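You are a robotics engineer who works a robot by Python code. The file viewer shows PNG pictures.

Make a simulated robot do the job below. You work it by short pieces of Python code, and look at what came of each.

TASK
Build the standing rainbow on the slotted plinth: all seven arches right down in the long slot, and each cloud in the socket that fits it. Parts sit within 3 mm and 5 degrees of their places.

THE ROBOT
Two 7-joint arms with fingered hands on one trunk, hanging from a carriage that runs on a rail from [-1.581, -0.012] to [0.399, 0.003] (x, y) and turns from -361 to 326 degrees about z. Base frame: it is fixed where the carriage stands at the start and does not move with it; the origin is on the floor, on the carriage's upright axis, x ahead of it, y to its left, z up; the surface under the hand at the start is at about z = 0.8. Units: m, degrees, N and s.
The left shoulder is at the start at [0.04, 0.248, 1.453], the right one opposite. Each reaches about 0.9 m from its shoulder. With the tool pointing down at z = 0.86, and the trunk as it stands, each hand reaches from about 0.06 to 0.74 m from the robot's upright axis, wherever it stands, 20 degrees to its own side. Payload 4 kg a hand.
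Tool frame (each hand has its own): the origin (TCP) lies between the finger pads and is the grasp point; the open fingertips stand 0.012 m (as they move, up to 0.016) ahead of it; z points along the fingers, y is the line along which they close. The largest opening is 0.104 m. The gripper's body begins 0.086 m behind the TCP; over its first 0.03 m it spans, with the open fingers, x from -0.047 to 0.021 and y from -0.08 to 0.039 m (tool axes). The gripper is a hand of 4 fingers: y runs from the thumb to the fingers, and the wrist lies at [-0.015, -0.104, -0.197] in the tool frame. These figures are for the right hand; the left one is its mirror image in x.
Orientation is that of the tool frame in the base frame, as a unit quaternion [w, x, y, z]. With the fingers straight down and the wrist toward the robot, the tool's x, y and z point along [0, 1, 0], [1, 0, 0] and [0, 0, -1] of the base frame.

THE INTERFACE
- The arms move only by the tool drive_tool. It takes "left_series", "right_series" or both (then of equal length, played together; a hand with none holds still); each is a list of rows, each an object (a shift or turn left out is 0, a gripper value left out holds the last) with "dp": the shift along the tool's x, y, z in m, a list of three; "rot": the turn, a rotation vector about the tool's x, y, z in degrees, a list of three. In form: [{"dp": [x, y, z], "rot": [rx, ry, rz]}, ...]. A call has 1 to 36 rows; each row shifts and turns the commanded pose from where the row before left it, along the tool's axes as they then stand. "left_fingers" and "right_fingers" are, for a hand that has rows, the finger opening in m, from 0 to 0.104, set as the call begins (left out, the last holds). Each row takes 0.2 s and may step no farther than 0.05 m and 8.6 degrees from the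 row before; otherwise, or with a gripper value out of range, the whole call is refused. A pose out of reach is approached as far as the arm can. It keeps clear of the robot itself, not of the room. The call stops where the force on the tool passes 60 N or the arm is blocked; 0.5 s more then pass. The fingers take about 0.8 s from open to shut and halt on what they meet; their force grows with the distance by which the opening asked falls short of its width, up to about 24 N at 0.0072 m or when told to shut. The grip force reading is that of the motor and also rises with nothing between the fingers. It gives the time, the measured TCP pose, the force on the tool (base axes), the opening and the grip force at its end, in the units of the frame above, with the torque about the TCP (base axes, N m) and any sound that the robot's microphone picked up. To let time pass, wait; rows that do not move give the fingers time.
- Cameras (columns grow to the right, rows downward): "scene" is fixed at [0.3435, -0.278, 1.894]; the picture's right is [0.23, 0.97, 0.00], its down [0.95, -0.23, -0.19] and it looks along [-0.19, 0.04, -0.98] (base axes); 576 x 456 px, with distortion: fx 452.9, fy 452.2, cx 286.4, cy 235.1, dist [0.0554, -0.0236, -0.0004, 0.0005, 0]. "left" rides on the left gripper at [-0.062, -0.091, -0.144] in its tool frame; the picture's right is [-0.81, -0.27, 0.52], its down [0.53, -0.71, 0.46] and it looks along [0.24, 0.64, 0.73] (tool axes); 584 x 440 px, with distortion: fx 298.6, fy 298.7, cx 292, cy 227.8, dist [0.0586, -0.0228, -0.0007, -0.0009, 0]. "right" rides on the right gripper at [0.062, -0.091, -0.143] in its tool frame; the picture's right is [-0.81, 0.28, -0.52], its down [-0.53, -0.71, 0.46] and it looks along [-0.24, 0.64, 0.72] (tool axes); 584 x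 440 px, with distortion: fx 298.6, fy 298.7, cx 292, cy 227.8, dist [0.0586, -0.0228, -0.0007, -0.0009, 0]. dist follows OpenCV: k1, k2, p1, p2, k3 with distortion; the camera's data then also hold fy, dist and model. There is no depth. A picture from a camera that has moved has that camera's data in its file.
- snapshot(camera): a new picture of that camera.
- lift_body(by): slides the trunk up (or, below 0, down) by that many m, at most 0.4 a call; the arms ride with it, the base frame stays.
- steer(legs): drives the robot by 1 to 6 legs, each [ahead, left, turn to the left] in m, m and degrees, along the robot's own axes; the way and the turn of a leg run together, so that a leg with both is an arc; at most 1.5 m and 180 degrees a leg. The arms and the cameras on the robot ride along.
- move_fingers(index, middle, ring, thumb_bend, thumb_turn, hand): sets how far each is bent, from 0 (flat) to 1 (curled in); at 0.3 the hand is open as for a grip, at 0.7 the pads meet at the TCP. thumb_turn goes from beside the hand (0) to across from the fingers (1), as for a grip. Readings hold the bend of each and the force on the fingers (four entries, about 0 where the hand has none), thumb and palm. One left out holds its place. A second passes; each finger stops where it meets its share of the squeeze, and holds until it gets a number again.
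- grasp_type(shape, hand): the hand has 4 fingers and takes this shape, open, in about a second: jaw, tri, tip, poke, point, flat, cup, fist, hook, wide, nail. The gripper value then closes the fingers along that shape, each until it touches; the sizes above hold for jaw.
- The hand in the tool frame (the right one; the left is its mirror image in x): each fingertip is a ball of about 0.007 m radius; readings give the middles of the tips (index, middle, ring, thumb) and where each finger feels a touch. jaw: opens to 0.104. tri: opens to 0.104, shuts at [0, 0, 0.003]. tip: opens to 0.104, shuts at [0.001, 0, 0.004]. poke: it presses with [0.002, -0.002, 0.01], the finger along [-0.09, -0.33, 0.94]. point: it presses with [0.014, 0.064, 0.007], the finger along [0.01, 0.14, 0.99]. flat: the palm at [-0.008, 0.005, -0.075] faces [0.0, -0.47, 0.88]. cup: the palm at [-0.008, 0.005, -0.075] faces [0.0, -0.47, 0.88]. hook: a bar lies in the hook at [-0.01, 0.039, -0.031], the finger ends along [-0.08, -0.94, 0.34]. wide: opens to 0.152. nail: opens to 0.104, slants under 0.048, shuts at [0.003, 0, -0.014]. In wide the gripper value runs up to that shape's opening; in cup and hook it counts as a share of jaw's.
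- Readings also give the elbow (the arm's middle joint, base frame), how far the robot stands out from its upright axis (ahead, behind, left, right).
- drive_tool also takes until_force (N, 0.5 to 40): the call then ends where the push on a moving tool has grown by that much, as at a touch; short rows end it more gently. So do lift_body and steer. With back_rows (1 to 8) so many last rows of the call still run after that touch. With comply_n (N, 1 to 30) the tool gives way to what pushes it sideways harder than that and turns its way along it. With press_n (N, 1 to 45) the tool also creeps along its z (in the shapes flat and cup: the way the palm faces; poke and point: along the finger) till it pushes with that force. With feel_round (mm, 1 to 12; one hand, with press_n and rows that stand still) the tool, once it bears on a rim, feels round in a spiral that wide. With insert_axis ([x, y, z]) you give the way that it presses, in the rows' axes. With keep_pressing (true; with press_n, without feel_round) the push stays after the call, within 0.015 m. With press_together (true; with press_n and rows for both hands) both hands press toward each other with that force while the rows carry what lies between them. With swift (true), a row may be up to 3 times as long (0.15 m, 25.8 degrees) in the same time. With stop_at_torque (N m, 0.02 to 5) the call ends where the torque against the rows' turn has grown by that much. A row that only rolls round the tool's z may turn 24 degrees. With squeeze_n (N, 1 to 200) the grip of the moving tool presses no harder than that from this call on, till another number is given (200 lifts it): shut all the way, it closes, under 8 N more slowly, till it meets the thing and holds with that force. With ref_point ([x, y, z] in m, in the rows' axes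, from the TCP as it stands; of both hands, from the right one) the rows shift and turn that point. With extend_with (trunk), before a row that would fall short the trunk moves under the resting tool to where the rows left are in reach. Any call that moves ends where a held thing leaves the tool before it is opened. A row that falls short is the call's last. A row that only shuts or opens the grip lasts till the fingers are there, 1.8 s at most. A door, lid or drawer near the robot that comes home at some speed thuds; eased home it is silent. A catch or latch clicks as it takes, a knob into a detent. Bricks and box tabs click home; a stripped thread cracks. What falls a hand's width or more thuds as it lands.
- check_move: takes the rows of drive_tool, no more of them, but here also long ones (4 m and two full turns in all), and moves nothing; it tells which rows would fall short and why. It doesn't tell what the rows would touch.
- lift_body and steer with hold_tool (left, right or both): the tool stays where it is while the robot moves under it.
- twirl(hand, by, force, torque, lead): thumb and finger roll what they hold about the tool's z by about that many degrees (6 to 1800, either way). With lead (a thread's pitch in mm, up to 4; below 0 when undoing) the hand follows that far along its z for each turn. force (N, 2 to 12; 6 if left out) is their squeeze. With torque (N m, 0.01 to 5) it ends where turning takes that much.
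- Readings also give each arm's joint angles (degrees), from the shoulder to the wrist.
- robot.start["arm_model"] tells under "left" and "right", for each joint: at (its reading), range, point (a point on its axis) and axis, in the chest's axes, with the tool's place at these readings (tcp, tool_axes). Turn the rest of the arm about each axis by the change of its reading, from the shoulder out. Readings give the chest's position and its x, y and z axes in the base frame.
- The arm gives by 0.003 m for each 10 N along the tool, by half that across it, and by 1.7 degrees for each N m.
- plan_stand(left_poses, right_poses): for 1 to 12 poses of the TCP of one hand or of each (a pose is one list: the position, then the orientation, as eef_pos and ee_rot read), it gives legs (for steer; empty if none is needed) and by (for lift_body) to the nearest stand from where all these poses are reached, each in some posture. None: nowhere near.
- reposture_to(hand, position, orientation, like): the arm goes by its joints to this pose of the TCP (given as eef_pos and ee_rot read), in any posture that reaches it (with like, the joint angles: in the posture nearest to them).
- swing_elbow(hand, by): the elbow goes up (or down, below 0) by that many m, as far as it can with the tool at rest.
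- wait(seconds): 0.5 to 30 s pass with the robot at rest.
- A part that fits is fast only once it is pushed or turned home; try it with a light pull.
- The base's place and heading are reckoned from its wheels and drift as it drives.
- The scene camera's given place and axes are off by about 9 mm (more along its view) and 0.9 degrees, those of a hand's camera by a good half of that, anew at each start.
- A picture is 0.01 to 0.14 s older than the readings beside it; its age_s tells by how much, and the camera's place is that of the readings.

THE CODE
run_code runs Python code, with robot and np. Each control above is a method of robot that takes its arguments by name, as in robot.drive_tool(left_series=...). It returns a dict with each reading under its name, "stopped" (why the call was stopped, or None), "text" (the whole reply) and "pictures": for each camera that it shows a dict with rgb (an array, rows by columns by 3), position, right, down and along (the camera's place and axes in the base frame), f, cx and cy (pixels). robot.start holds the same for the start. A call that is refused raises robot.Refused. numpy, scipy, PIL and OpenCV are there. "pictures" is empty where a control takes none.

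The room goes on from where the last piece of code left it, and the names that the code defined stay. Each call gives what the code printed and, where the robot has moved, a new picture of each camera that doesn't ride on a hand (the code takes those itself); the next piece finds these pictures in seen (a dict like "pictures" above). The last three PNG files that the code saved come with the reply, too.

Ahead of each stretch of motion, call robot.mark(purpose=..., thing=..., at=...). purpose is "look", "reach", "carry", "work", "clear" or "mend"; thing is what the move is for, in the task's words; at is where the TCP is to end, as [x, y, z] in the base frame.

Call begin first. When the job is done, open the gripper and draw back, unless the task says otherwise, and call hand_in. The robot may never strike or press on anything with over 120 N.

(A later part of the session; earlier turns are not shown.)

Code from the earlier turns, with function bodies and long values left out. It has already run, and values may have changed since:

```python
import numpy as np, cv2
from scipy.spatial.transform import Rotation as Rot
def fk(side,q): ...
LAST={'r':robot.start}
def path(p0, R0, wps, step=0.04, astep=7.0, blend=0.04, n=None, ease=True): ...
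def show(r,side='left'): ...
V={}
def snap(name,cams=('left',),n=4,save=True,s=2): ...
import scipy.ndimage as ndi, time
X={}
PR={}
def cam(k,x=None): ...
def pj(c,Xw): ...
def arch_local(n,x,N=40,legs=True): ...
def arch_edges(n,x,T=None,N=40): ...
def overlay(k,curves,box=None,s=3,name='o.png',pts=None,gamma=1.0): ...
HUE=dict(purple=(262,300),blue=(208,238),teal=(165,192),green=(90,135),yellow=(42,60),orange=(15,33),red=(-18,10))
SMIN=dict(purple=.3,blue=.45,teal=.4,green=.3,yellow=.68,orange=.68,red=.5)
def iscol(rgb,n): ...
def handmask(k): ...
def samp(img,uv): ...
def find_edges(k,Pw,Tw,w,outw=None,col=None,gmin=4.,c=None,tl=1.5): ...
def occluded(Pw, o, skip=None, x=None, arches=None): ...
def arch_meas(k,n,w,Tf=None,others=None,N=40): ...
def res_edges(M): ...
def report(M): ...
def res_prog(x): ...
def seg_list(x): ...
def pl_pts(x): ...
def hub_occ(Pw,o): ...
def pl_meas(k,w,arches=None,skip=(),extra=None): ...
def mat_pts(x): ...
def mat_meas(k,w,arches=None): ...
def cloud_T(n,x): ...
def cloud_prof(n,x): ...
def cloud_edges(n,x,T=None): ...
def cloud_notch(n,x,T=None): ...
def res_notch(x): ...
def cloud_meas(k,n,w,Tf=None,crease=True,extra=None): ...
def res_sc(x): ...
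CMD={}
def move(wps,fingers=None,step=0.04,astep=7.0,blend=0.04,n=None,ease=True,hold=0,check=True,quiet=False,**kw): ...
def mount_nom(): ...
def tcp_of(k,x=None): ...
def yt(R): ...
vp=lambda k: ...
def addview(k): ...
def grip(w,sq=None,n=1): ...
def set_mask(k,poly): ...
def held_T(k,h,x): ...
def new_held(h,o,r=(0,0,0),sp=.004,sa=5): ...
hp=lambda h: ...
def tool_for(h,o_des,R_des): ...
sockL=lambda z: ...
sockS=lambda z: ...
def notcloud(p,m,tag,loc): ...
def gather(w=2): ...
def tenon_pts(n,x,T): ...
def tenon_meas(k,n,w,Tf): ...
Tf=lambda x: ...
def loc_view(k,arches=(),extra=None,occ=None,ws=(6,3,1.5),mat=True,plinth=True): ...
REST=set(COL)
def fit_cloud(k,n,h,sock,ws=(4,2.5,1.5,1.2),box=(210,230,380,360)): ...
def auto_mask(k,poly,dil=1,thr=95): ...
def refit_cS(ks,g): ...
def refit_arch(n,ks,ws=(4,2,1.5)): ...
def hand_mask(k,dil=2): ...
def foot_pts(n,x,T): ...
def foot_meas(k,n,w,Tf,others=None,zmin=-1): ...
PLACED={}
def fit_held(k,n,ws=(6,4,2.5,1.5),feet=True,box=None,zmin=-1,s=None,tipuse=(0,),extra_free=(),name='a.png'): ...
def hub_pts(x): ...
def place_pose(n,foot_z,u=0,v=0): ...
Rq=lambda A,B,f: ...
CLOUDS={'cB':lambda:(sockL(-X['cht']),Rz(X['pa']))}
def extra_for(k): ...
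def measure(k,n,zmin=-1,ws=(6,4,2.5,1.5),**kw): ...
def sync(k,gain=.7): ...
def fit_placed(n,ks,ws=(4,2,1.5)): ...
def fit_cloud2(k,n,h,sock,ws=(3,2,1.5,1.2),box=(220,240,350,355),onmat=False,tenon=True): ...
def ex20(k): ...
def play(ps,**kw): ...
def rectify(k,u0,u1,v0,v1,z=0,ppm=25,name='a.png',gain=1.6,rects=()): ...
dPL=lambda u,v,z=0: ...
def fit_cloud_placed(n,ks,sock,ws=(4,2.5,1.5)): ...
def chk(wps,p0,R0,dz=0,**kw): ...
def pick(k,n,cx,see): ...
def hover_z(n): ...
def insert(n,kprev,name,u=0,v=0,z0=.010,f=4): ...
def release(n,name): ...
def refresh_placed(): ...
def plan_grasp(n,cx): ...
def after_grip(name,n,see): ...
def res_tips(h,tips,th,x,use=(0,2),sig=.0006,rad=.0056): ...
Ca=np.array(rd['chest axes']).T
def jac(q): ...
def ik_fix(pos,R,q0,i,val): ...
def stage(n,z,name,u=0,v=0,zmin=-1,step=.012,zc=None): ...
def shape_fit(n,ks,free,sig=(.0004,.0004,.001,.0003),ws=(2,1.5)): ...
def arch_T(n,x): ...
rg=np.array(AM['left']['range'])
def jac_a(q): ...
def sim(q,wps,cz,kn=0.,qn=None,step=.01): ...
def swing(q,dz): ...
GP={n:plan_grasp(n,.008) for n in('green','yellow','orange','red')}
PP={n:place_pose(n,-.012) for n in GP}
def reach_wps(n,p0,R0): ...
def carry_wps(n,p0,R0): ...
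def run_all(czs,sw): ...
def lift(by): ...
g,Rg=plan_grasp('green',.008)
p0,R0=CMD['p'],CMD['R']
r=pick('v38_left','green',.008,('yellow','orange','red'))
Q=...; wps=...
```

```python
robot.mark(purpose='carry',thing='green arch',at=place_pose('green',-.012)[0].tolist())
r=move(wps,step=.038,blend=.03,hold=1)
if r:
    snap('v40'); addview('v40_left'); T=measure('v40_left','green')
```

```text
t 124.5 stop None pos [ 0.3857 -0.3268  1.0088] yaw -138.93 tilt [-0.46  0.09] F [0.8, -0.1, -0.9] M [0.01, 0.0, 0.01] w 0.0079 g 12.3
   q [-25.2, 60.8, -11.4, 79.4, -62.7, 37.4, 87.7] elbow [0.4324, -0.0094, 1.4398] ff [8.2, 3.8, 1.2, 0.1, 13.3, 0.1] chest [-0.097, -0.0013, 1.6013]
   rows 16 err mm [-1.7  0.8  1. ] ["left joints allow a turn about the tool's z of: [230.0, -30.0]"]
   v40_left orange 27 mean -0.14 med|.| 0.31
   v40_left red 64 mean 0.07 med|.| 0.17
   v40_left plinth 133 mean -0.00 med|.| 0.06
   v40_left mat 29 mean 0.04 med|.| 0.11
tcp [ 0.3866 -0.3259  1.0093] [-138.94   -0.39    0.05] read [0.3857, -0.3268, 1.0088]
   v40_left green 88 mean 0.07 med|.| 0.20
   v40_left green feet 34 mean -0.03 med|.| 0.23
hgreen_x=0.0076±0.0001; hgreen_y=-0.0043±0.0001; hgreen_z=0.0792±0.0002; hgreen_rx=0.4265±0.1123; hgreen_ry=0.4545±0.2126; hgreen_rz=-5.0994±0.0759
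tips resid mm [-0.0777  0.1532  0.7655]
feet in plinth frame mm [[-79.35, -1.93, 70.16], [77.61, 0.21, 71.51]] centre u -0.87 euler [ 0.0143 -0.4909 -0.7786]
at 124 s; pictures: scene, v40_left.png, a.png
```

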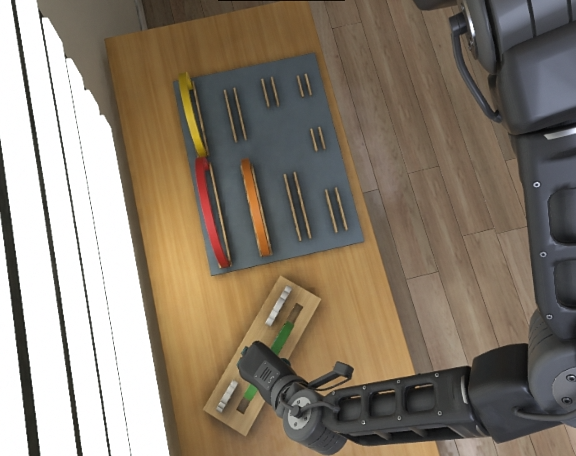

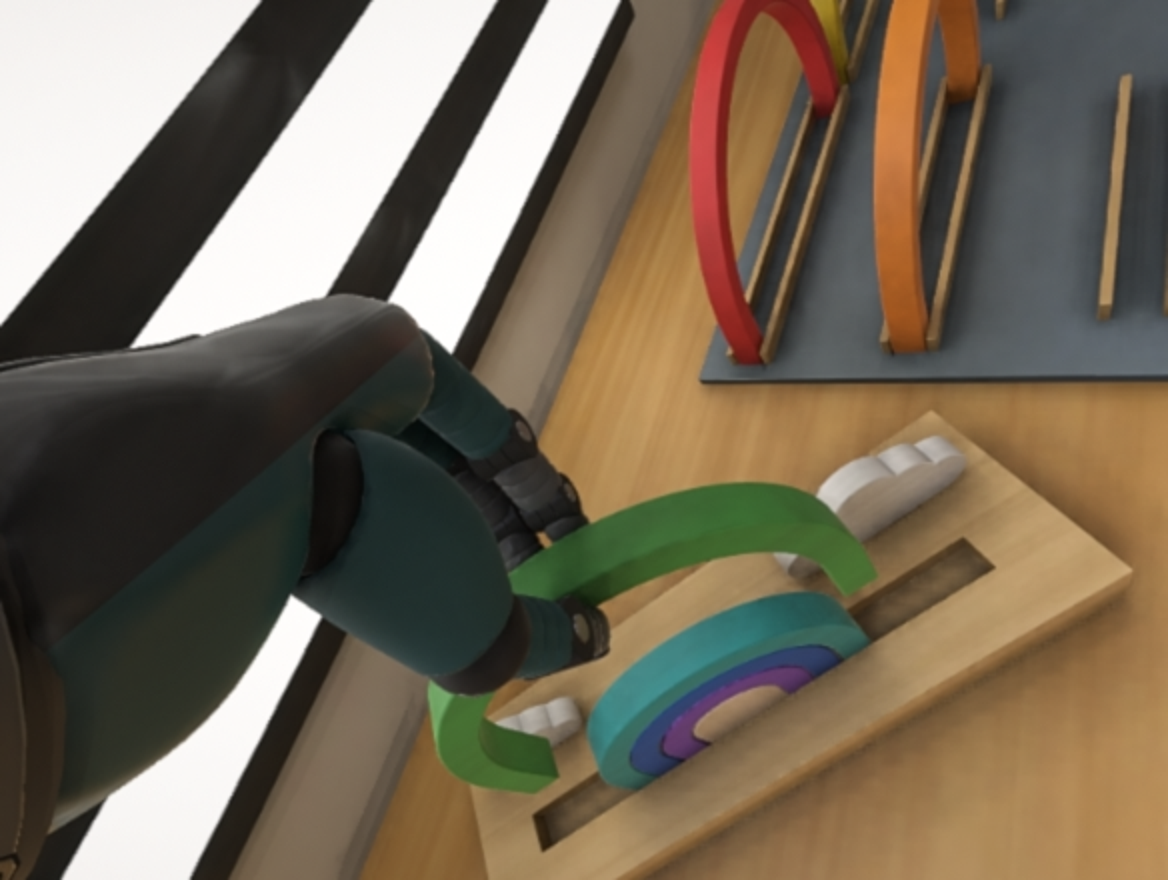

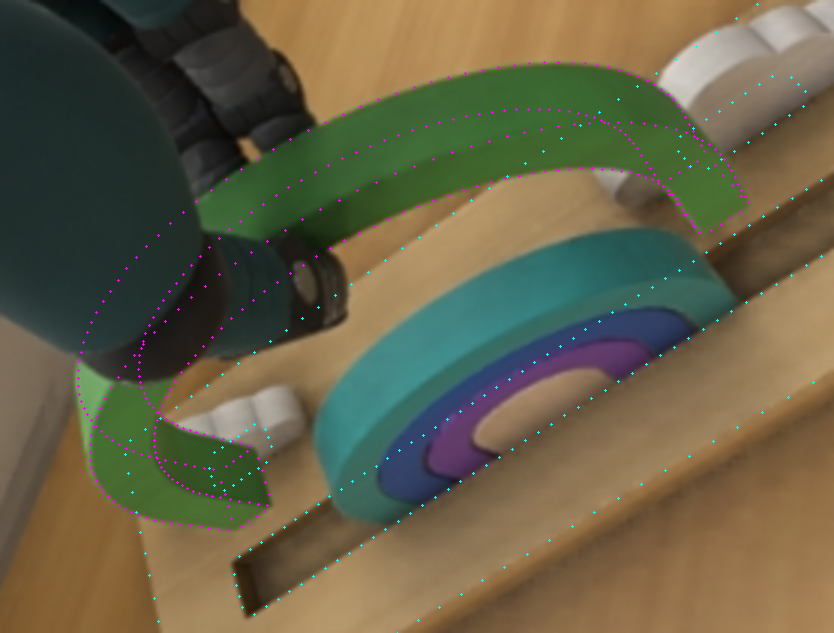

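```python
GAM=[1.0]
def find_edges(k,Pw,Tw,w,outw=None,col=None,gmin=4.,c=None,tl=1.5):
    c=c or cam(k); img=V[k]['f32']; H,W=img.shape[:2]
    uv=pj(c,Pw); t=pj(c,Pw+1e-4*Tw)-uv; tn=np.linalg.norm(t,axis=1,keepdims=True); t=t/(tn+1e-12); n=np.c_[-t[:,1],t[:,0]]
    if outw is not None:
        sg=np.sign(((pj(c,Pw+1e-4*outw)-uv)*n).sum(1)); n=n*np.where(sg==0,1,sg)[:,None]
    depth=(Pw-c['position'])@c['R'][:,2]
    ok=(uv[:,0]>3)&(uv[:,0]<W-4)&(uv[:,1]>3)&(uv[:,1]<H-4)&(depth>.03)
    ok&=handmask(k)[np.clip(uv[:,1].round().astype(int),0,H-1),np.clip(uv[:,0].round().astype(int),0,W-1)]==0
    ds=.25; s=np.arange(-w-3,w+3+1e-6,ds); lin=128*(img/128)**GAM[0]/GAM[0] if GAM[0]!=1 else img
    pts=[uv[:,None]+n[:,None]*s[None,:,None]+t[:,None]*o for o in np.linspace(-tl,tl,5)]
    prof=np.mean([samp(img,p) for p in pts],0); pl=np.mean([samp(lin,p) for p in pts],0) if GAM[0]!=1 else prof
    g=np.linalg.norm(ndi.gaussian_filter1d(pl,2.5,axis=1,order=1),axis=2)/ds; g0=np.linalg.norm(ndi.gaussian_filter1d(prof,2.5,axis=1,order=1),axis=2)/ds
    sc=g*np.exp(-.5*(s/(w*1.0))**2)[None]; sc[:,np.abs(s)>w]=0
    pk=np.zeros_like(g,bool); pk[:,1:-1]=(g[:,1:-1]>=g[:,:-2])&(g[:,1:-1]>g[:,2:]); sc*=pk
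    if col is not None:
        ic=iscol(prof,col); sc*=np.roll(ic,7,1)&~np.roll(ic,-9,1)
    j=np.clip(sc.argmax(1),1,len(s)-2); i=np.arange(len(j))
    ok&=(sc[i,j]>0)&(g0[i,j]>gmin)
    a,b,c_=g[i,j-1],g[i,j],g[i,j+1]; off=s[j]+ds*.5*(a-c_)/np.minimum(a-2*b+c_,-1e-9)
    return ok,uv+n*off[:,None],n
for gm in(0.6,1.0,1.6,2.2):
    GAM[0]=gm; print('gamma',gm)
    keep,M=shape_fit('green',['v40_left'],['green_Ro','green_Ri','leg','th'],sig=(.00015,.00015,.001,.0004))
    for f,(v,p_) in keep.items(): X[f]=v; PR[f]=p_
GAM[0]=1.0
```

```text
gamma 0.6
   v40_left green 88 mean -0.04 med|.| 0.10
   v40_left green feet 34 mean -0.09 med|.| 0.14
hgreen_x=0.0075±0.0001; hgreen_y=-0.0044±0.0002; hgreen_z=0.0792±0.0004; hgreen_rx=0.5055±0.1435; hgreen_ry=0.4017±0.2552; hgreen_rz=-5.0589±0.0794; green_Ro=0.0855±0.0001; green_Ri=0.0714±0.0001; leg=0.0275±0.0005; th=0.0169±0.0002
feet [[-79.47, -2.21, 70.63], [77.54, 0.03, 71.84]]
gamma 1.0
   v40_left green 88 mean -0.04 med|.| 0.10
   v40_left green feet 34 mean -0.09 med|.| 0.13
hgreen_x=0.0075±0.0001; hgreen_y=-0.0044±0.0002; hgreen_z=0.0791±0.0004; hgreen_rx=0.4879±0.1427; hgreen_ry=0.3797±0.2533; hgreen_rz=-5.0553±0.0788; green_Ro=0.0855±0.0001; green_Ri=0.0713±0.0001; leg=0.0275±0.0005; th=0.0170±0.0002
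feet [[-79.5, -2.21, 70.64], [77.53, 0.04, 71.79]]
gamma 1.6
   v40_left green 88 mean -0.03 med|.| 0.08
   v40_left green feet 34 mean -0.09 med|.| 0.11
hgreen_x=0.0075±0.0001; hgreen_y=-0.0044±0.0002; hgreen_z=0.0791±0.0004; hgreen_rx=0.4641±0.1416; hgreen_ry=0.3500±0.2506; hgreen_rz=-5.0540±0.0781; green_Ro=0.0855±0.0001; green_Ri=0.0713±0.0001; leg=0.0276±0.0005; th=0.0171±0.0002
feet [[-79.56, -2.21, 70.65], [77.51, 0.05, 71.72]]
gamma 2.2
   v40_left green 88 mean -0.03 med|.| 0.07
   v40_left green feet 34 mean -0.09 med|.| 0.11
hgreen_x=0.0074±0.0001; hgreen_y=-0.0045±0.0002; hgreen_z=0.0790±0.0004; hgreen_rx=0.4423±0.1407; hgreen_ry=0.3268±0.2483; hgreen_rz=-5.0568±0.0776; green_Ro=0.0856±0.0001; green_Ri=0.0713±0.0001; leg=0.0277±0.0005; th=0.0172±0.0002
feet [[-79.61, -2.21, 70.65], [77.49, 0.05, 71.65]]
at 124 s; pictures: none, as the robot has not moved
```

```python
GAM[0]=2.2; X['th']=.0172; X['leg']=.0277
T=measure('v40_left','green',ws=(2,1.5))
fit_placed('teal',['v40_left','v38_scene'])
sync('v40_left',.8)
T=stage('green',.024,'v41',u=.0003)
```

```text
v40_left orange 37 mean -0.18 med|.| 0.23
   v40_left red 62 mean -0.03 med|.| 0.18
   v40_left plinth 133 mean 0.00 med|.| 0.14
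   v40_left mat 29 mean 0.10 med|.| 0.13
tcp [ 0.3866 -0.326   1.0094] [-138.96   -0.4     0.03] read [0.3857, -0.3268, 1.0088]
   v40_left green 87 mean -0.10 med|.| 0.09
   v40_left green feet 34 mean -0.12 med|.| 0.11
hgreen_x=0.0074±0.0001; hgreen_y=-0.0045±0.0001; hgreen_z=0.0789±0.0002; hgreen_rx=0.4237±0.1089; hgreen_ry=0.2768±0.2128; hgreen_rz=-5.0403±0.0734
tips resid mm [0.1989 0.4206 1.0242]
feet in plinth frame mm [[-79.6, -2.29, 70.9], [77.37, 0.04, 71.69]] centre u -1.11 euler [ 0.0142 -0.2863 -0.8515]
   v40_left teal 128 mean -0.05 med|.| 0.10
   v38_scene teal 110 mean -0.16 med|.| 0.16
qteal_u=0.0009±0.0002; qteal_v=-0.0001±0.0003; qteal_z=0.0162±0.0003; qteal_rx=0.0730±0.2291; qteal_ry=-0.0006±2.0000; qteal_rz=-0.1025±0.1027
sync mm [-0.3359  1.436   1.3547]
t 126.9 stop None pos [ 0.3882 -0.327   0.9602] yaw -137.90 tilt [-0.56 -0.13] F [0.9, 0.0, -0.3] M [-0.01, 0.04, -0.01] w 0.0085 g 12.2
   q [-16.5, 53.1, -15.9, 67.9, -64.4, 39.9, 81.9] elbow [0.4078, -0.0285, 1.401] ff [8.6, 3.3, 1.4, 0.0, 13.1, 0.0] chest [-0.0969, -0.0012, 1.6013]
   rows 6 err mm [ 0.9  1.2 -1.9] ["left joints allow a turn about the tool's z of: [240.0, -30.0]"]
   v41_left orange 12 mean -0.33 med|.| 0.29
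   v41_left red 33 mean -0.07 med|.| 0.18
   v41_left plinth 115 mean 0.01 med|.| 0.11
   v41_left mat 28 mean 0.13 med|.| 0.30
tcp [ 0.3879 -0.3266  0.961 ] [-137.91   -0.49   -0.07] read [0.3882, -0.327, 0.9602]
   v41_left green 87 mean -0.20 med|.| 0.15
   v41_left green feet 27 mean 0.11 med|.| 0.16
hgreen_x=0.0075±0.0001; hgreen_y=-0.0038±0.0001; hgreen_z=0.0785±0.0002; hgreen_rx=-0.4735±0.1179; hgreen_ry=-0.1254±0.3166; hgreen_rz=-5.9857±0.0815
tips resid mm [-0.2239 -0.1771  0.2724]
feet in plinth frame mm [[-78.6, 1.16, 23.68], [78.35, -1.95, 22.93]] centre u -0.12 euler [-0.9498  0.273   1.1332]
at 127 s; pictures: scene, a.png
```

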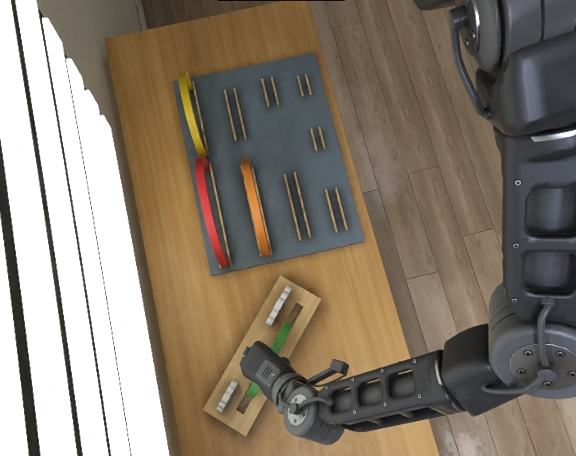

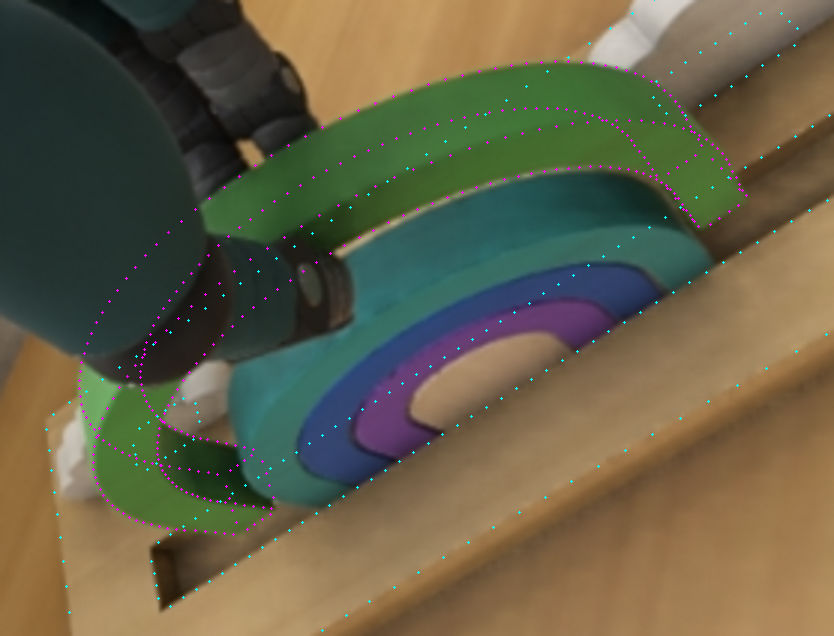

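```python
_fe=find_edges
def find_edges(k,Pw,Tw,w,outw=None,col=None,gmin=4.,c=None,tl=1.5):
    GAM[0]=2.2 if col is not None else 1.0
    return _fe(k,Pw,Tw,w,outw,col,gmin,c,tl)
T=measure('v41_left','green',ws=(2,1.5))
sync('v41_left',1.0)
T=stage('green',.005,'v42',u=.0004,step=.005)
```

```text
v41_left orange 11 mean -0.30 med|.| 0.24
   v41_left red 33 mean -0.08 med|.| 0.14
   v41_left plinth 114 mean 0.00 med|.| 0.06
   v41_left mat 28 mean 0.05 med|.| 0.14
tcp [ 0.3879 -0.3266  0.961 ] [-137.89   -0.49   -0.06] read [0.3882, -0.327, 0.9602]
   v41_left green 86 mean -0.18 med|.| 0.15
   v41_left green feet 27 mean 0.10 med|.| 0.15
hgreen_x=0.0075±0.0001; hgreen_y=-0.0038±0.0001; hgreen_z=0.0785±0.0002; hgreen_rx=-0.4624±0.1175; hgreen_ry=-0.1179±0.3161; hgreen_rz=-5.9988±0.0809
tips resid mm [-0.2549 -0.2061  0.245 ]
feet in plinth frame mm [[-78.59, 1.18, 23.6], [78.36, -2.02, 22.91]] centre u -0.12 euler [-0.9391  0.2486  1.1675]
sync mm [ 0.4451  1.3395 -0.6829]
t 128.6 stop None pos [ 0.3867 -0.33    0.942 ] yaw -139.03 tilt [ 0.42 -0.19] F [-0.9, 0.6, -1.2] M [-0.02, -0.01, 0.0] w 0.0085 g 12.0
   q [-12.1, 50.5, -18.4, 62.9, -66.1, 41.3, 80.0] elbow [0.3986, -0.0368, 1.3887] ff [8.6, 3.3, 1.4, 0.0, 13.1, 0.0] chest [-0.097, -0.0013, 1.6013]
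   rows 6 err mm [ 0.1 -1.9 -0.6] ["left joints allow a turn about the tool's z of: [240.0, -30.0]"]
   v42_left orange 11 mean -0.29 med|.| 0.25
   v42_left red 28 mean -0.15 med|.| 0.21
   v42_left plinth 113 mean 0.01 med|.| 0.07
   v42_left mat 27 mean -0.01 med|.| 0.11
tcp [ 0.3863 -0.329   0.9428] [-139.06    0.49   -0.06] read [0.3867, -0.33, 0.942]
   v42_left green 80 mean -0.02 med|.| 0.14
   v42_left green feet 20 mean 0.00 med|.| 0.11
hgreen_x=0.0075±0.0001; hgreen_y=-0.0038±0.0001; hgreen_z=0.0782±0.0002; hgreen_rx=-0.6448±0.1144; hgreen_ry=-0.0439±0.3428; hgreen_rz=-5.9789±0.0776
tips resid mm [0.0312 0.0781 0.5315]
feet in plinth frame mm [[-77.84, 0.78, 5.63], [79.14, 0.83, 5.4]] centre u 0.65 euler [-0.1448  0.0827 -0.0176]
at 129 s; pictures: scene, a.png
```

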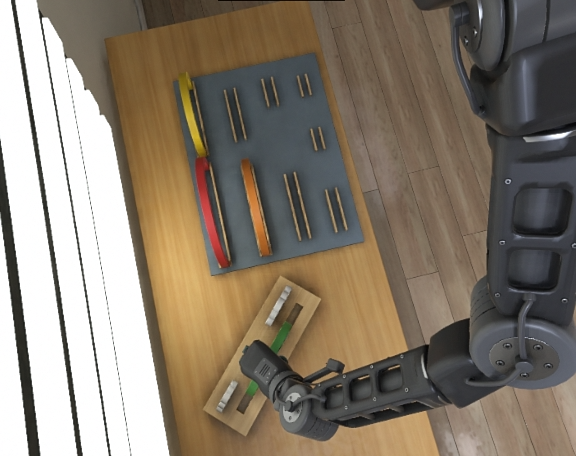

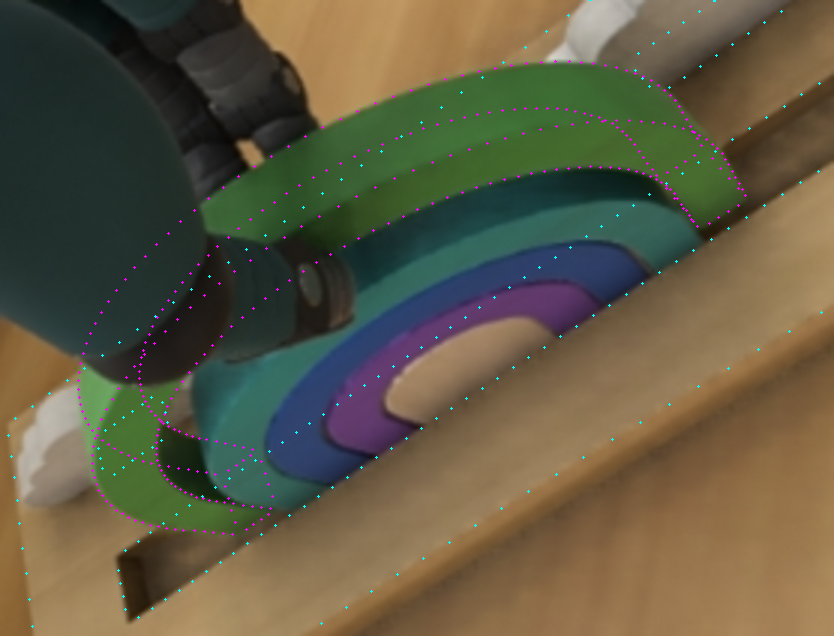

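```python
def insert2(n,kprev,name,u=0,v=0,z0=.004,f=4):
    sync(kprev,1.0)
    pt,Rt=place_pose(n,z0,u,v)
    ps=[(pt,Rt)]+[(pt-[0,0,z],Rt) for z in np.r_[.0015,.003,.005,np.arange(.0075,z0+.0171,.0025)]]
    r=play(ps,until_force=f)
    snap(name,save=False); addview(name+'_left'); return measure(name+'_left',n,ws=(3,2,1.5),zmin=X['pz']+.002)
T=insert2('green','v42_left','v43',u=.0004,v=0)
```

```text
sync mm [-0.2745 -0.431   0.3083]
t 131.2 stop stopped in row 10 (left hand): the force on the tool changed by as much as was asked; the commanded pose now lies on the row's line, as far along as the tool got pos [ 0.3866 -0.3294  0.9262] yaw -139.03 tilt [ 0.52 -0.24] F [0.4, -0.1, 1.8] M [0.06, 0.0, 0.03] w 0.0089 g 11.6
   q [-9.4, 47.8, -19.2, 57.8, -66.1, 42.4, 76.8] elbow [0.3834, -0.0453, 1.375] ff [8.8, 2.7, 1.2, 0.0, 12.8, 0.1] chest [-0.0969, -0.0013, 1.6012]
[]
   v43_left orange 9 mean -0.30 med|.| 0.26
   v43_left red 23 mean -0.06 med|.| 0.15
   v43_left plinth 116 mean 0.01 med|.| 0.08
   v43_left mat 25 mean 0.07 med|.| 0.12
tcp [ 0.3869 -0.3282  0.926 ] [-139.04    0.55   -0.2 ] read [0.3866, -0.3294, 0.9262]
   v43_left green 85 mean -0.19 med|.| 0.15
   v43_left green feet 6 mean 0.26 med|.| 0.27
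hgreen_x=0.0071±0.0001; hgreen_y=-0.0039±0.0002; hgreen_z=0.0789±0.0002; hgreen_rx=-0.2937±0.2379; hgreen_ry=-0.6468±1.7180; hgreen_rz=-5.8326±0.1044
tips resid mm [-0.0475  0.5816  0.3964]
feet in plinth frame mm [[-78.97, -0.72, -10.88], [78.0, -0.34, -13.08]] centre u -0.48 euler [ 0.3053  0.8044 -0.1379]
at 131 s; pictures: scene, a.png
```

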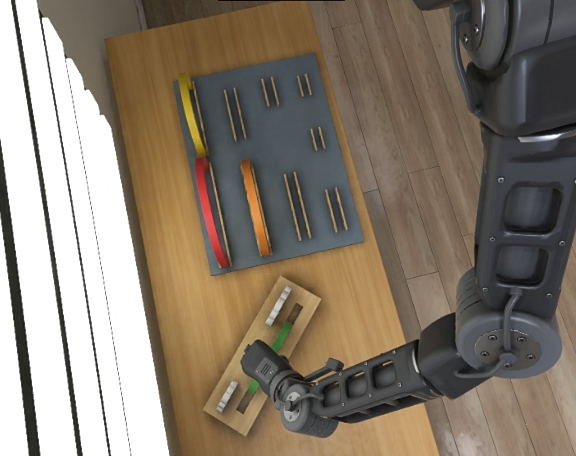

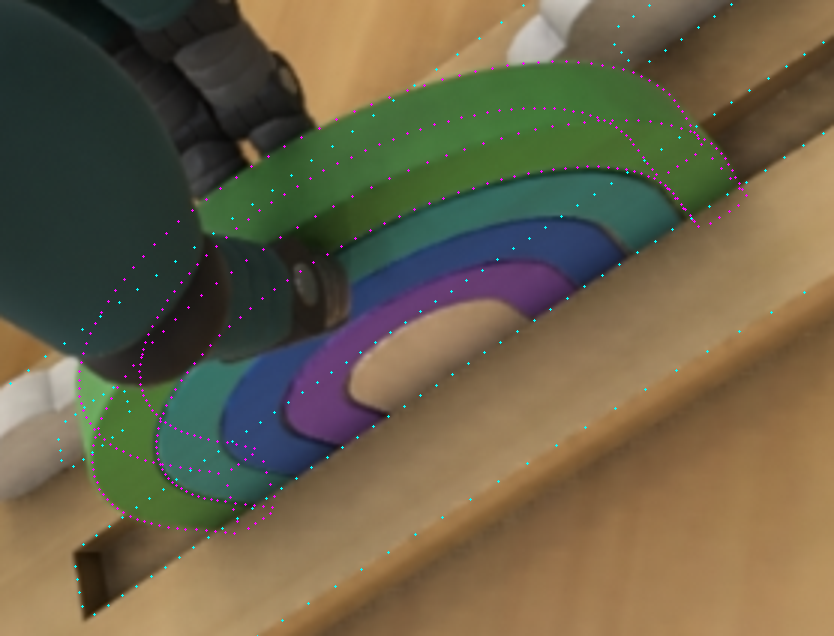

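```python
release('green','v44')
GP['yellow']=plan_grasp('yellow',.008); g,Rg=GP['yellow']
p0,R0=CMD['p'],CMD['R']
wps=reach_wps('yellow',p0,R0)
print(chk(wps+[(g,Rg)],p0,R0,step=.042))
for kn in(0,.002,.01):
    Q=sim(LAST['r']['left_joint angles'],wps+[(g,Rg)],LAST['r']['chest position'][2],kn); print(Q[-1].round(0),Q[:,1].max(),np.abs(Q[:,5]).min())
```

```text
t 132.7 stop None pos [ 0.3865 -0.3295  0.9262] yaw -139.03 tilt [ 0.42 -0.19] F [0.6, -0.6, 0.6] M [-0.04, -0.02, 0.01] w 0.0494 g 0.1
   q [-9.4, 47.8, -19.2, 57.8, -66.1, 42.5, 76.8] elbow [0.3834, -0.0453, 1.375] ff [0.0, 0.0, 0.0, 0.0, 0.1, 0.0] chest [-0.0969, -0.0013, 1.6013]
   tips [[-0.006, 0.0319, 0.0036], [0.0108, 0.0326, 0.004], [0.0277, 0.0331, 0.0011], [0.0004, -0.0341, 0.0032]] []
   v44_left orange 9 mean -0.30 med|.| 0.23
   v44_left red 23 mean -0.06 med|.| 0.15
   v44_left plinth 116 mean 0.00 med|.| 0.08
   v44_left mat 25 mean 0.09 med|.| 0.10
tcp [ 0.3867 -0.3283  0.926 ] [-139.09    0.53   -0.17] read [0.3865, -0.3295, 0.9262]
   v44_left green 81 mean -0.03 med|.| 0.07
qgreen_u=-0.0001±0.0001; qgreen_v=-0.0005±0.0003; qgreen_z=0.0160±0.0003; qgreen_rx=0.4195±0.2366; qgreen_ry=0.0087±1.9998; qgreen_rz=-0.2609±0.1153
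sync mm [ 0.1254  1.093  -0.2321]
yellow tips off band middle mm [-2.6 -1.9 -2.4  2.5] [-0.2265 -0.3881  0.9287] [-96.59   0.     0.  ]
every row is in reach
[  -1.  -23.  -27.   51. -239.   37.  238.] 65.29722998191698 17.593759142180893
[  -2.  -27.  -20.   51. -244.   34.  235.] 67.14132567030006 15.373145547109875
[  22.  -59.   80.   51. -228.   -9.  138.] 71.73106851151938 1.1463042061573412
at 133 s; pictures: scene
```

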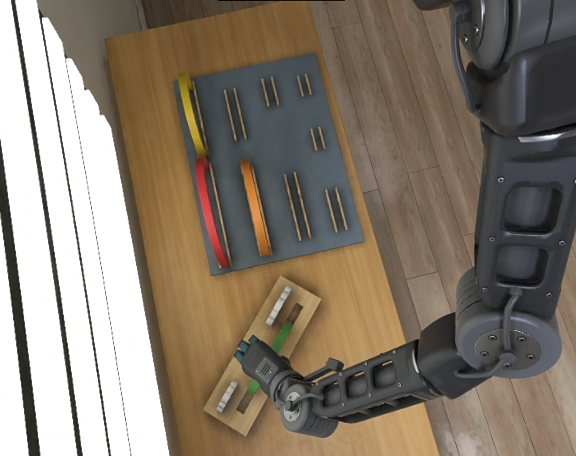

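```python
q_=LAST['r']['left_joint angles']; cz_=LAST['r']['chest position'][2]
def mk(ym,fr,zt):
    return [(p0+[0,0,.04],R0),(np.array([.29,(p0[1]*2+ym)/3,zt]),Rq(R0,Rg,fr[0])),(np.array([.1,ym,zt]),Rq(R0,Rg,fr[1])),(np.r_[g[:2]+[.07,.25*(ym-g[1])],1.0],Rg),(g+[0,0,.065],Rg),(g+[0,0,.038],Rg)]
for ym in(-.36,-.3,-.25):
    for fr in((0,0),(0,.3),(.2,.7),(.5,1)):
        o=[]
        for kn in(0,.004):
            Q=sim(q_,mk(ym,fr,1.01)+[(g,Rg)],cz_,kn,step=.012); o.append((Q[-1].round(0).tolist(),round(Q[:,1].max()),round(Q[:,4].min()),round(Q[:,4].max())))
        print(ym,fr,o)
```

```text
-0.36 (0, 0) [([-1.0, -24.0, -26.0, 51.0, -239.0, 37.0, 238.0], 64, -239, -66), ([-3.0, -28.0, -19.0, 51.0, -245.0, 33.0, 234.0], 67, -245, -64)]
-0.36 (0, 0.3) [([-1.0, -24.0, -26.0, 51.0, -239.0, 36.0, 237.0], 65, -239, -66), ([-3.0, -30.0, -15.0, 51.0, -248.0, 31.0, 233.0], 68, -248, -64)]
-0.36 (0.2, 0.7) [([-1.0, -24.0, -25.0, 51.0, -240.0, 36.0, 237.0], 68, -240, -66), ([-4.0, -32.0, -10.0, 51.0, -252.0, 29.0, 231.0], 71, -252, -64)]
-0.36 (0.5, 1) [([-1.0, -25.0, -25.0, 51.0, -240.0, 36.0, 237.0], 70, -240, -65), ([2.0, -19.0, -35.0, 51.0, -232.0, 40.0, 242.0], 77, -232, -64)]
-0.3 (0, 0) [([-3.0, -27.0, -19.0, 51.0, -245.0, 33.0, 235.0], 67, -245, -66), ([-4.0, -33.0, -8.0, 51.0, -253.0, 28.0, 231.0], 70, -253, -64)]
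-0.3 (0, 0.3) [([-3.0, -28.0, -18.0, 51.0, -246.0, 33.0, 234.0], 67, -246, -66), ([-5.0, -36.0, -3.0, 51.0, -258.0, 26.0, 229.0], 71, -258, -64)]
-0.3 (0.2, 0.7) [([-3.0, -29.0, -17.0, 51.0, -246.0, 32.0, 234.0], 70, -246, -65), ([-4.0, -40.0, 7.0, 51.0, -266.0, 21.0, 228.0], 73, -266, -64)]
-0.3 (0.5, 1) [([-3.0, -28.0, -19.0, 51.0, -245.0, 33.0, 234.0], 73, -245, -65), ([21.0, -7.0, -77.0, 51.0, -21.0, -53.0, 84.0], 78, -75, -14)]
-0.25 (0, 0) [([-4.0, -31.0, -11.0, 51.0, -251.0, 30.0, 232.0], 69, -251, -65), ([-4.0, -40.0, 5.0, 51.0, -264.0, 22.0, 228.0], 73, -264, -64)]
-0.25 (0, 0.3) [([-4.0, -33.0, -9.0, 51.0, -252.0, 29.0, 231.0], 70, -252, -65), ([-4.0, -44.0, 14.0, 51.0, -272.0, 19.0, 228.0], 73, -272, -64)]
-0.25 (0.2, 0.7) [([-4.0, -32.0, -10.0, 51.0, -252.0, 29.0, 231.0], 73, -252, -65), ([24.0, -6.0, -84.0, 51.0, -16.0, -54.0, 88.0], 80, -86, -10)]
-0.25 (0.5, 1) [([24.0, -6.0, -83.0, 51.0, -16.0, -54.0, 88.0], 79, -80, -13), ([17.0, -8.0, -69.0, 51.0, -27.0, -51.0, 80.0], 78, -69, -20)]
at 133 s; pictures: none, as the robot has not moved
```

```python
wps=mk(-.235,(.55,1),1.01)
robot.mark(purpose='reach',thing='yellow arch',at=g.tolist())
r=move(wps,fingers=.05,step=.042,hold=1)
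if r: snap('v45'); addview('v45_left'); snap('v45',('scene',),save=False)
```

```text
t 138.3 stop None pos [-0.2286 -0.3859  0.9658] yaw -96.65 tilt [0.01 0.23] F [-0.6, 0.8, -1.0] M [0.0, -0.01, -0.03] w 0.0494 g 0.0
   q [25.7, -2.3, -84.6, 62.3, -12.7, -61.1, 85.7] elbow [0.1041, -0.19, 1.3127] ff [0.0, 0.0, 0.0, 0.0, 0.1, 0.1] chest [-0.0969, -0.0013, 1.6009]
   rows 22 err mm [-2.1  2.2 -0.9] ["left joints allow a turn about the tool's z of: [70.0, -10.0]"]
at 138 s; pictures: scene, v45_left.png
```

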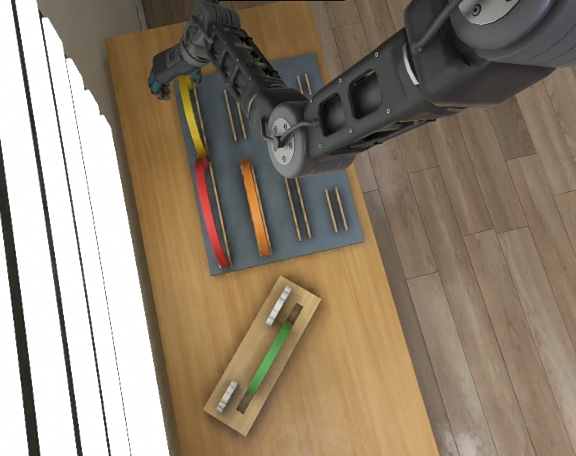

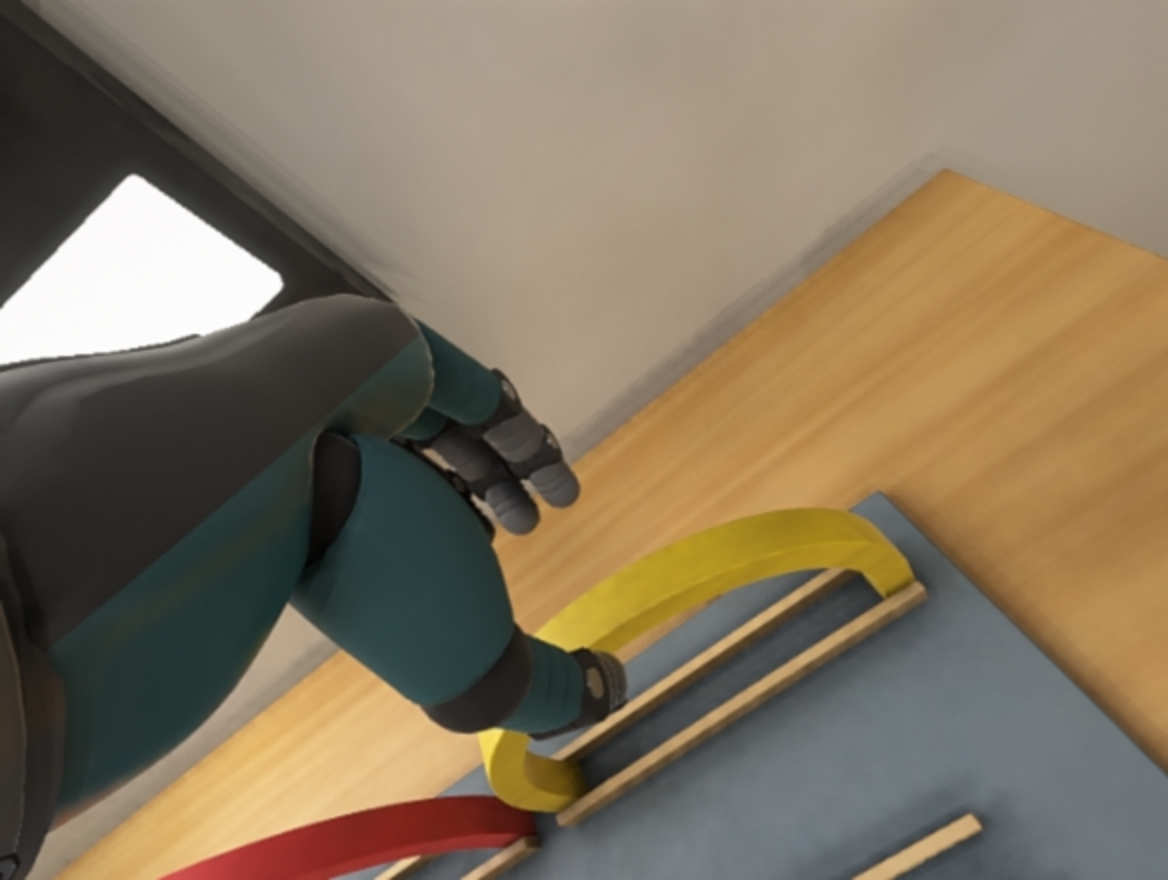

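```python
HUE['yellow']=(42,66); SMIN['yellow']=.62
r=pick('v45_left','yellow',.008,('yellow','red'))
if r:
    after_grip('v46','yellow',('red',))
    sync('v46_left',.5)
```

```text
v45_left yellow 50 mean -0.22 med|.| 0.21
   v45_left red 19 mean -0.06 med|.| 0.43
   v45_left mat 15 mean 0.01 med|.| 0.21
tcp [-0.2285 -0.3863  0.9665] [-96.59   0.09   0.16] read [-0.2286, -0.3859, 0.9658]
   v45_left yellow 50 mean -0.12 med|.| 0.15
   v2_left yellow 64 mean -0.19 med|.| 0.26
   v2_right yellow 50 mean -0.11 med|.| 0.08
   v6_scene yellow 63 mean 0.15 med|.| 0.25
yellow shift [-0.0001  0.0004  0.0768  0.1303]
fit in this view 51 0.1507188230730924
sync mm [-1.4783  1.258  -0.0006]
yellow tips off band middle mm [-2.6 -1.9 -2.4  2.5] [-0.2266 -0.3878  0.9287] [-96.51   0.     0.  ]
t 139.9 stop None pos [-0.2241 -0.387   0.927 ] yaw -96.65 tilt [0.01 0.23] F [-0.1, -0.9, -0.2] M [-0.04, -0.01, -0.01] w 0.0494 g 0.2
   q [24.6, -6.6, -84.9, 50.2, -15.7, -53.6, 89.1] elbow [0.0782, -0.1818, 1.314] ff [0.0, 0.0, 0.1, 0.0, 0.0, 0.1] chest [-0.0969, -0.0013, 1.6008]
   rows 5 err mm [ 2.5  0.8 -1.7] ["left joints allow a turn about the tool's z of: [70.0, 0.0]"]
t 142.3 stop None pos [-0.2243 -0.3869  0.9269] yaw -96.77 tilt [0.01 0.23] F [0.8, -0.1, -0.5] M [-0.02, 0.01, -0.08] w 0.0106 g 12.1
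   q [24.6, -6.6, -84.9, 50.2, -15.6, -53.5, 89.1] elbow [0.0776, -0.1801, 1.3149] ff [6.1, 3.5, 3.2, 0.0, 12.5, 0.0] chest [-0.0969, -0.0013, 1.6008]
   tips [[-0.0049, 0.0101, 0.0041], [0.0108, 0.0094, 0.0039], [0.0283, 0.0059, 0.0018], [-0.0002, -0.0185, 0.0028]] []
   v46_left red 18 mean -0.05 med|.| 0.21
   v46_left mat 16 mean -0.04 med|.| 0.20
tcp [-0.2258 -0.3868  0.9284] [-96.77   0.09   0.21] read [-0.2243, -0.3869, 0.9269]
   v46_left yellow 77 mean -0.09 med|.| 0.12
hyellow_x=0.0071±0.0001; hyellow_y=-0.0021±0.0002; hyellow_z=0.0932±0.0002; hyellow_rx=-1.4337±0.2683; hyellow_ry=0.0895±2.9943; hyellow_rz=-6.7501±0.0893
tips resid mm [0.3641 0.9416 0.2587]
feet in plinth frame mm [[-478.6, 523.07, -24.24], [-340.96, 394.54, -23.5]] centre u -409.78 euler [-1.3744 -0.2248 43.0382]
[-0.2181 -0.3854  0.8353] [-1.3744 -0.2248 -0.0247]
sync mm [0.144  0.7924 0.1494]
at 142 s; pictures: scene, a.png
```

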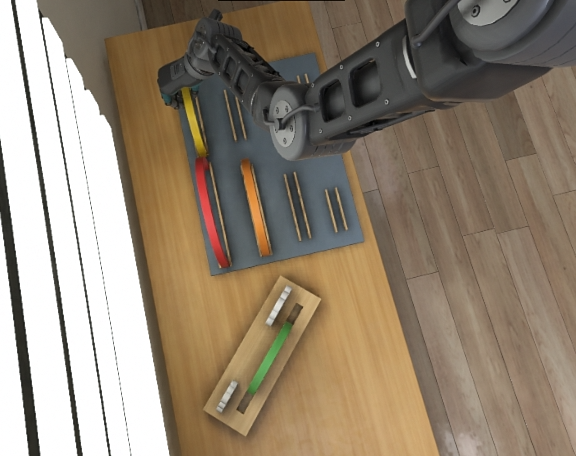

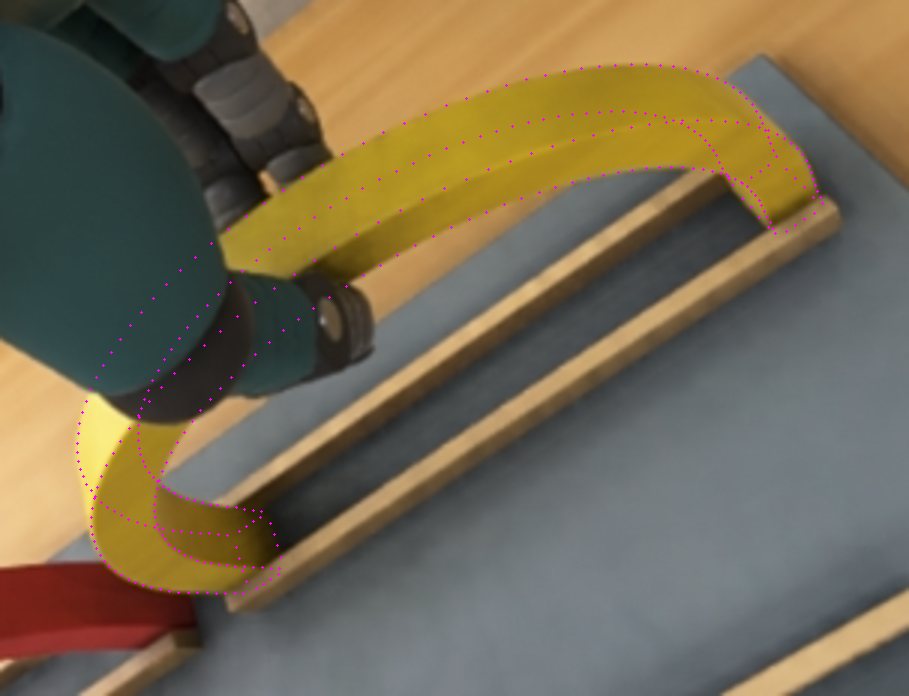

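```python
from scipy.spatial import cKDTree
def arch_cloud(n,T): return np.r_[arch_edges(n,X,T,80)[0],foot_pts(n,X,T)[0]]
def clearance(n,wps,p0,R0,skip_end=0,**kw):
    h='h'+n; Rl=Rot.from_rotvec(np.radians([X[h+'_rx'],X[h+'_ry'],X[h+'_rz']])).as_matrix()@np.diag([1,-1,-1.]); o=np.array([X[h+'_x'],X[h+'_y'],X[h+'_z']])
    loc=arch_cloud(n,(o,Rl)); obs={m:arch_cloud(m,arch_T(m,X)) for m in REST}; obs.update({m+'P':arch_cloud(m,T) for m,T in PLACED.items()}); obs.update({c:cloud_edges(c,X,f())[0] for c,f in CLOUDS.items()})
    out={}; ps=path(p0,R0,wps,step=.006,astep=1.,ease=False,**kw)
    for m,pts in obs.items():
        t=cKDTree(pts); d=[t.query(loc@R.T+p)[0].min() for p,R in ps]; i=int(np.argmin(d)); out[m]=(round(d[i]*1e3),i)
    return {m:v for m,v in out.items() if v[0]<60},len(ps)
def simchk(wps,q,cz,extra=()):
    for kn in(0,.003,.01):
        Q=sim(q,list(wps)+list(extra),cz,kn,step=.012); print('  ',kn,Q[-1].round(0),'maxJ2 %.0f J1 %.0f..%.0f maxJ4 %.0f J5 %.0f..%.0f J7 %.0f..%.0f'%(Q[:,1].max(),Q[:,0].min(),Q[:,0].max(),Q[:,3].max(),Q[:,4].min(),Q[:,4].max(),Q[:,6].min(),Q[:,6].max()))
p0,R0=CMD['p']+[0,0,.035],CMD['R']
zf=hover_z('yellow'); pt,Rt=place_pose('yellow',zf-.02); hi=place_pose('yellow',zf+.017)[0][2]; print(pt,hi)
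wY=[(p0+[0,.01,.025],R0),(np.array([-.215,-.25,1.02]),R0),(np.array([-.1,-.205,1.045]),R0),(np.array([.15,-.21,hi]),Rq(R0,Rt,.3)),(np.r_[pt[:2]+[-.025,.02],hi],Rt),(pt+[0,0,.02],Rt),(pt,Rt)]
print(clearance('yellow',wY,p0,R0,blend=.027)); simchk(wY,LAST['r']['left_joint angles'],1.636,[place_pose('yellow',-.012)])
print(chk(wY+[place_pose('yellow',-.012)],CMD['p'],R0,.035,step=.042,blend=.027))
```

```text
[ 0.3868 -0.3283  1.0328] 1.0697786074217706
({'red': (22, 0), 'orange': (43, 33), 'blueP': (48, 118), 'tealP': (32, 118), 'greenP': (16, 116), 'cB': (39, 137), 'cS': (53, 137)}, 138)
   0 [  33.   57. -107.   52. -161.  -33.  217.] maxJ2 85 J1 13..52 maxJ4 123 J5 -179..-15 J7 87..230
   0.003 [  28.   58.  -98.   52. -170.  -32.  222.] maxJ2 85 J1 -10..38 maxJ4 123 J5 -186..-15 J7 87..236
   0.01 [  2.  53. -46.  52. -42.  36.  66.] maxJ2 82 J1 -28..24 maxJ4 123 J5 -42..-16 J7 66..88
left hand would fall short: row 19, 20, 24 (row 19: joint 3, 7 at its end (1 is at the shoulder); short by 0.032 m and 4.0 degrees; another posture of the arm reaches the last pose; with extend_with the robot looks for a place from which the rows are in reach)
at 142 s; pictures: scene
```

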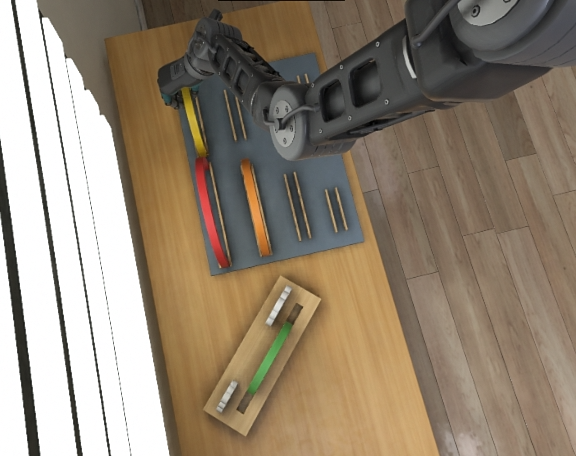

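```python
q_=LAST['r']['left_joint angles']
def mkY(ym,f1,f2,xm):
    return [(p0+[0,.01,.025],R0),(np.array([-.215,-.26,1.02]),R0),(np.array([-.1,ym,1.05]),Rq(R0,Rt,f1)),(np.array([xm,ym-.005,hi]),Rq(R0,Rt,f2)),(np.r_[pt[:2]+[-.025,.02],hi],Rt),(pt+[0,0,.02],Rt),(pt,Rt)]
for ym in(-.22,-.17):
  for xm in(.15,.25):
    for f1,f2 in((0,0),(0,.6),(0,1),(.3,1)):
        w=mkY(ym,f1,f2,xm); o=[]
        for kn in(0,.004):
            Q=sim(q_,w+[place_pose('yellow',-.012)],1.636,kn,step=.012); o.append((Q[-1].round(0).astype(int).tolist(),round(Q[:,1].max()),round(np.abs(Q[:,6]).max())))
        cl=clearance('yellow',w,p0,R0,blend=.027)[0]
        print(ym,xm,f1,f2,o,'orange',cl.get('orange'),chk(w+[place_pose('yellow',-.012)],CMD['p'],R0,.035,step=.042,blend=.027)[:60])
```

```text
-0.22 0.15 0 0 [([32, 58, -105, 52, -164, -33, 218], 85, 231), ([29, 58, -99, 52, -169, -32, 221], 89, 236)] orange (33, 33) left hand would fall short: row 19, 20, 21 (row 19: joint 7 
-0.22 0.15 0 0.6 [([32, 58, -106, 52, -163, -33, 218], 84, 231), ([-1, 51, -37, 52, -50, 38, 69], 83, 97)] orange (31, 64) left hand would fall short: row 19, 20 (row 19: joint 3, 7 a
-0.22 0.15 0 1 [([4, 54, -49, 52, -39, 36, 65], 83, 92), ([16, 58, -74, 52, -13, 33, 53], 84, 88)] orange (18, 65) every row is in reach
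-0.22 0.15 0.3 1 [([3, 54, -48, 52, -39, 36, 65], 83, 90), ([16, 58, -75, 52, -13, 33, 53], 84, 88)] orange (7, 63) every row is in reach
-0.22 0.25 0 0 [([30, 58, -100, 52, -168, -32, 220], 86, 233), ([26, 58, -93, 52, -175, -32, 224], 86, 238)] orange (33, 33) left hand would fall short: row 21, 22, 23, 26 (row 21: join
-0.22 0.25 0 0.6 [([31, 58, -103, 52, -165, -33, 219], 86, 232), ([27, 58, -96, 52, -173, -32, 223], 86, 238)] orange (33, 33) left hand would fall short: row 18, 19, 20 (row 18: joint 7 
-0.22 0.25 0 1 [([33, 57, -108, 52, -161, -33, 217], 86, 230), ([-4, 48, -27, 52, -61, 41, 72], 85, 116)] orange (27, 65) left hand would fall short: row 18, 19, 20 (row 18: joint 3,
-0.22 0.25 0.3 1 [([33, 57, -107, 52, -161, -33, 217], 86, 230), ([-5, 46, -24, 52, -64, 42, 73], 83, 113)] orange (13, 63) left hand would fall short: row 18, 19, 20 (row 18: joint 3,
-0.17 0.15 0 0 [([32, 58, -105, 52, -164, -33, 218], 86, 231), ([28, 58, -97, 52, -171, -32, 222], 85, 237)] orange (45, 29) left hand would fall short: row 20, 21, 25 (row 20: joint 7 
-0.17 0.15 0 0.6 [([35, 57, -111, 52, -158, -33, 216], 85, 229), ([31, 58, -103, 52, -165, -33, 219], 85, 234)] orange (45, 29) left hand would fall short: row 20, 21 (row 20: joint 3, 7 a
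-0.17 0.15 0 1 [([37, 57, -116, 52, -153, -34, 213], 85, 226), ([-3, 49, -32, 52, -56, 40, 71], 83, 105)] orange (45, 29) left hand would fall short: row 19, 20, 21 (row 19: joint 3,
-0.17 0.15 0.3 1 [([37, 57, -116, 52, -153, -34, 213], 85, 226), ([-3, 49, -32, 52, -56, 40, 71], 83, 105)] orange (41, 31) left hand would fall short: row 19, 20, 21 (row 19: joint 3,
-0.17 0.25 0 0 [([29, 58, -100, 52, -169, -32, 221], 87, 234), ([24, 58, -90, 52, -178, -32, 225], 87, 240)] orange (45, 29) left hand would fall short: row 22, 23, 24 (row 22: joint 7 
-0.17 0.25 0 0.6 [([31, 58, -102, 52, -166, -33, 219], 88, 233), ([25, 58, -91, 52, -177, -32, 225], 87, 240)] orange (45, 29) left hand would fall short: row 20, 21, 22 (row 20: joint 7 
-0.17 0.25 0 1 [([31, 58, -104, 52, -165, -33, 219], 87, 232), ([25, 58, -92, 52, -177, -32, 225], 87, 239)] orange (45, 29) left hand would fall short: row 20, 21, 22 (row 20: joint 3,
-0.17 0.25 0.3 1 [([32, 58, -104, 52, -164, -33, 219], 87, 232), ([25, 58, -91, 52, -177, -32, 225], 87, 239)] orange (41, 31) left hand would fall short: row 20, 21, 22 (row 20: joint 3,
at 142 s; pictures: scene
```

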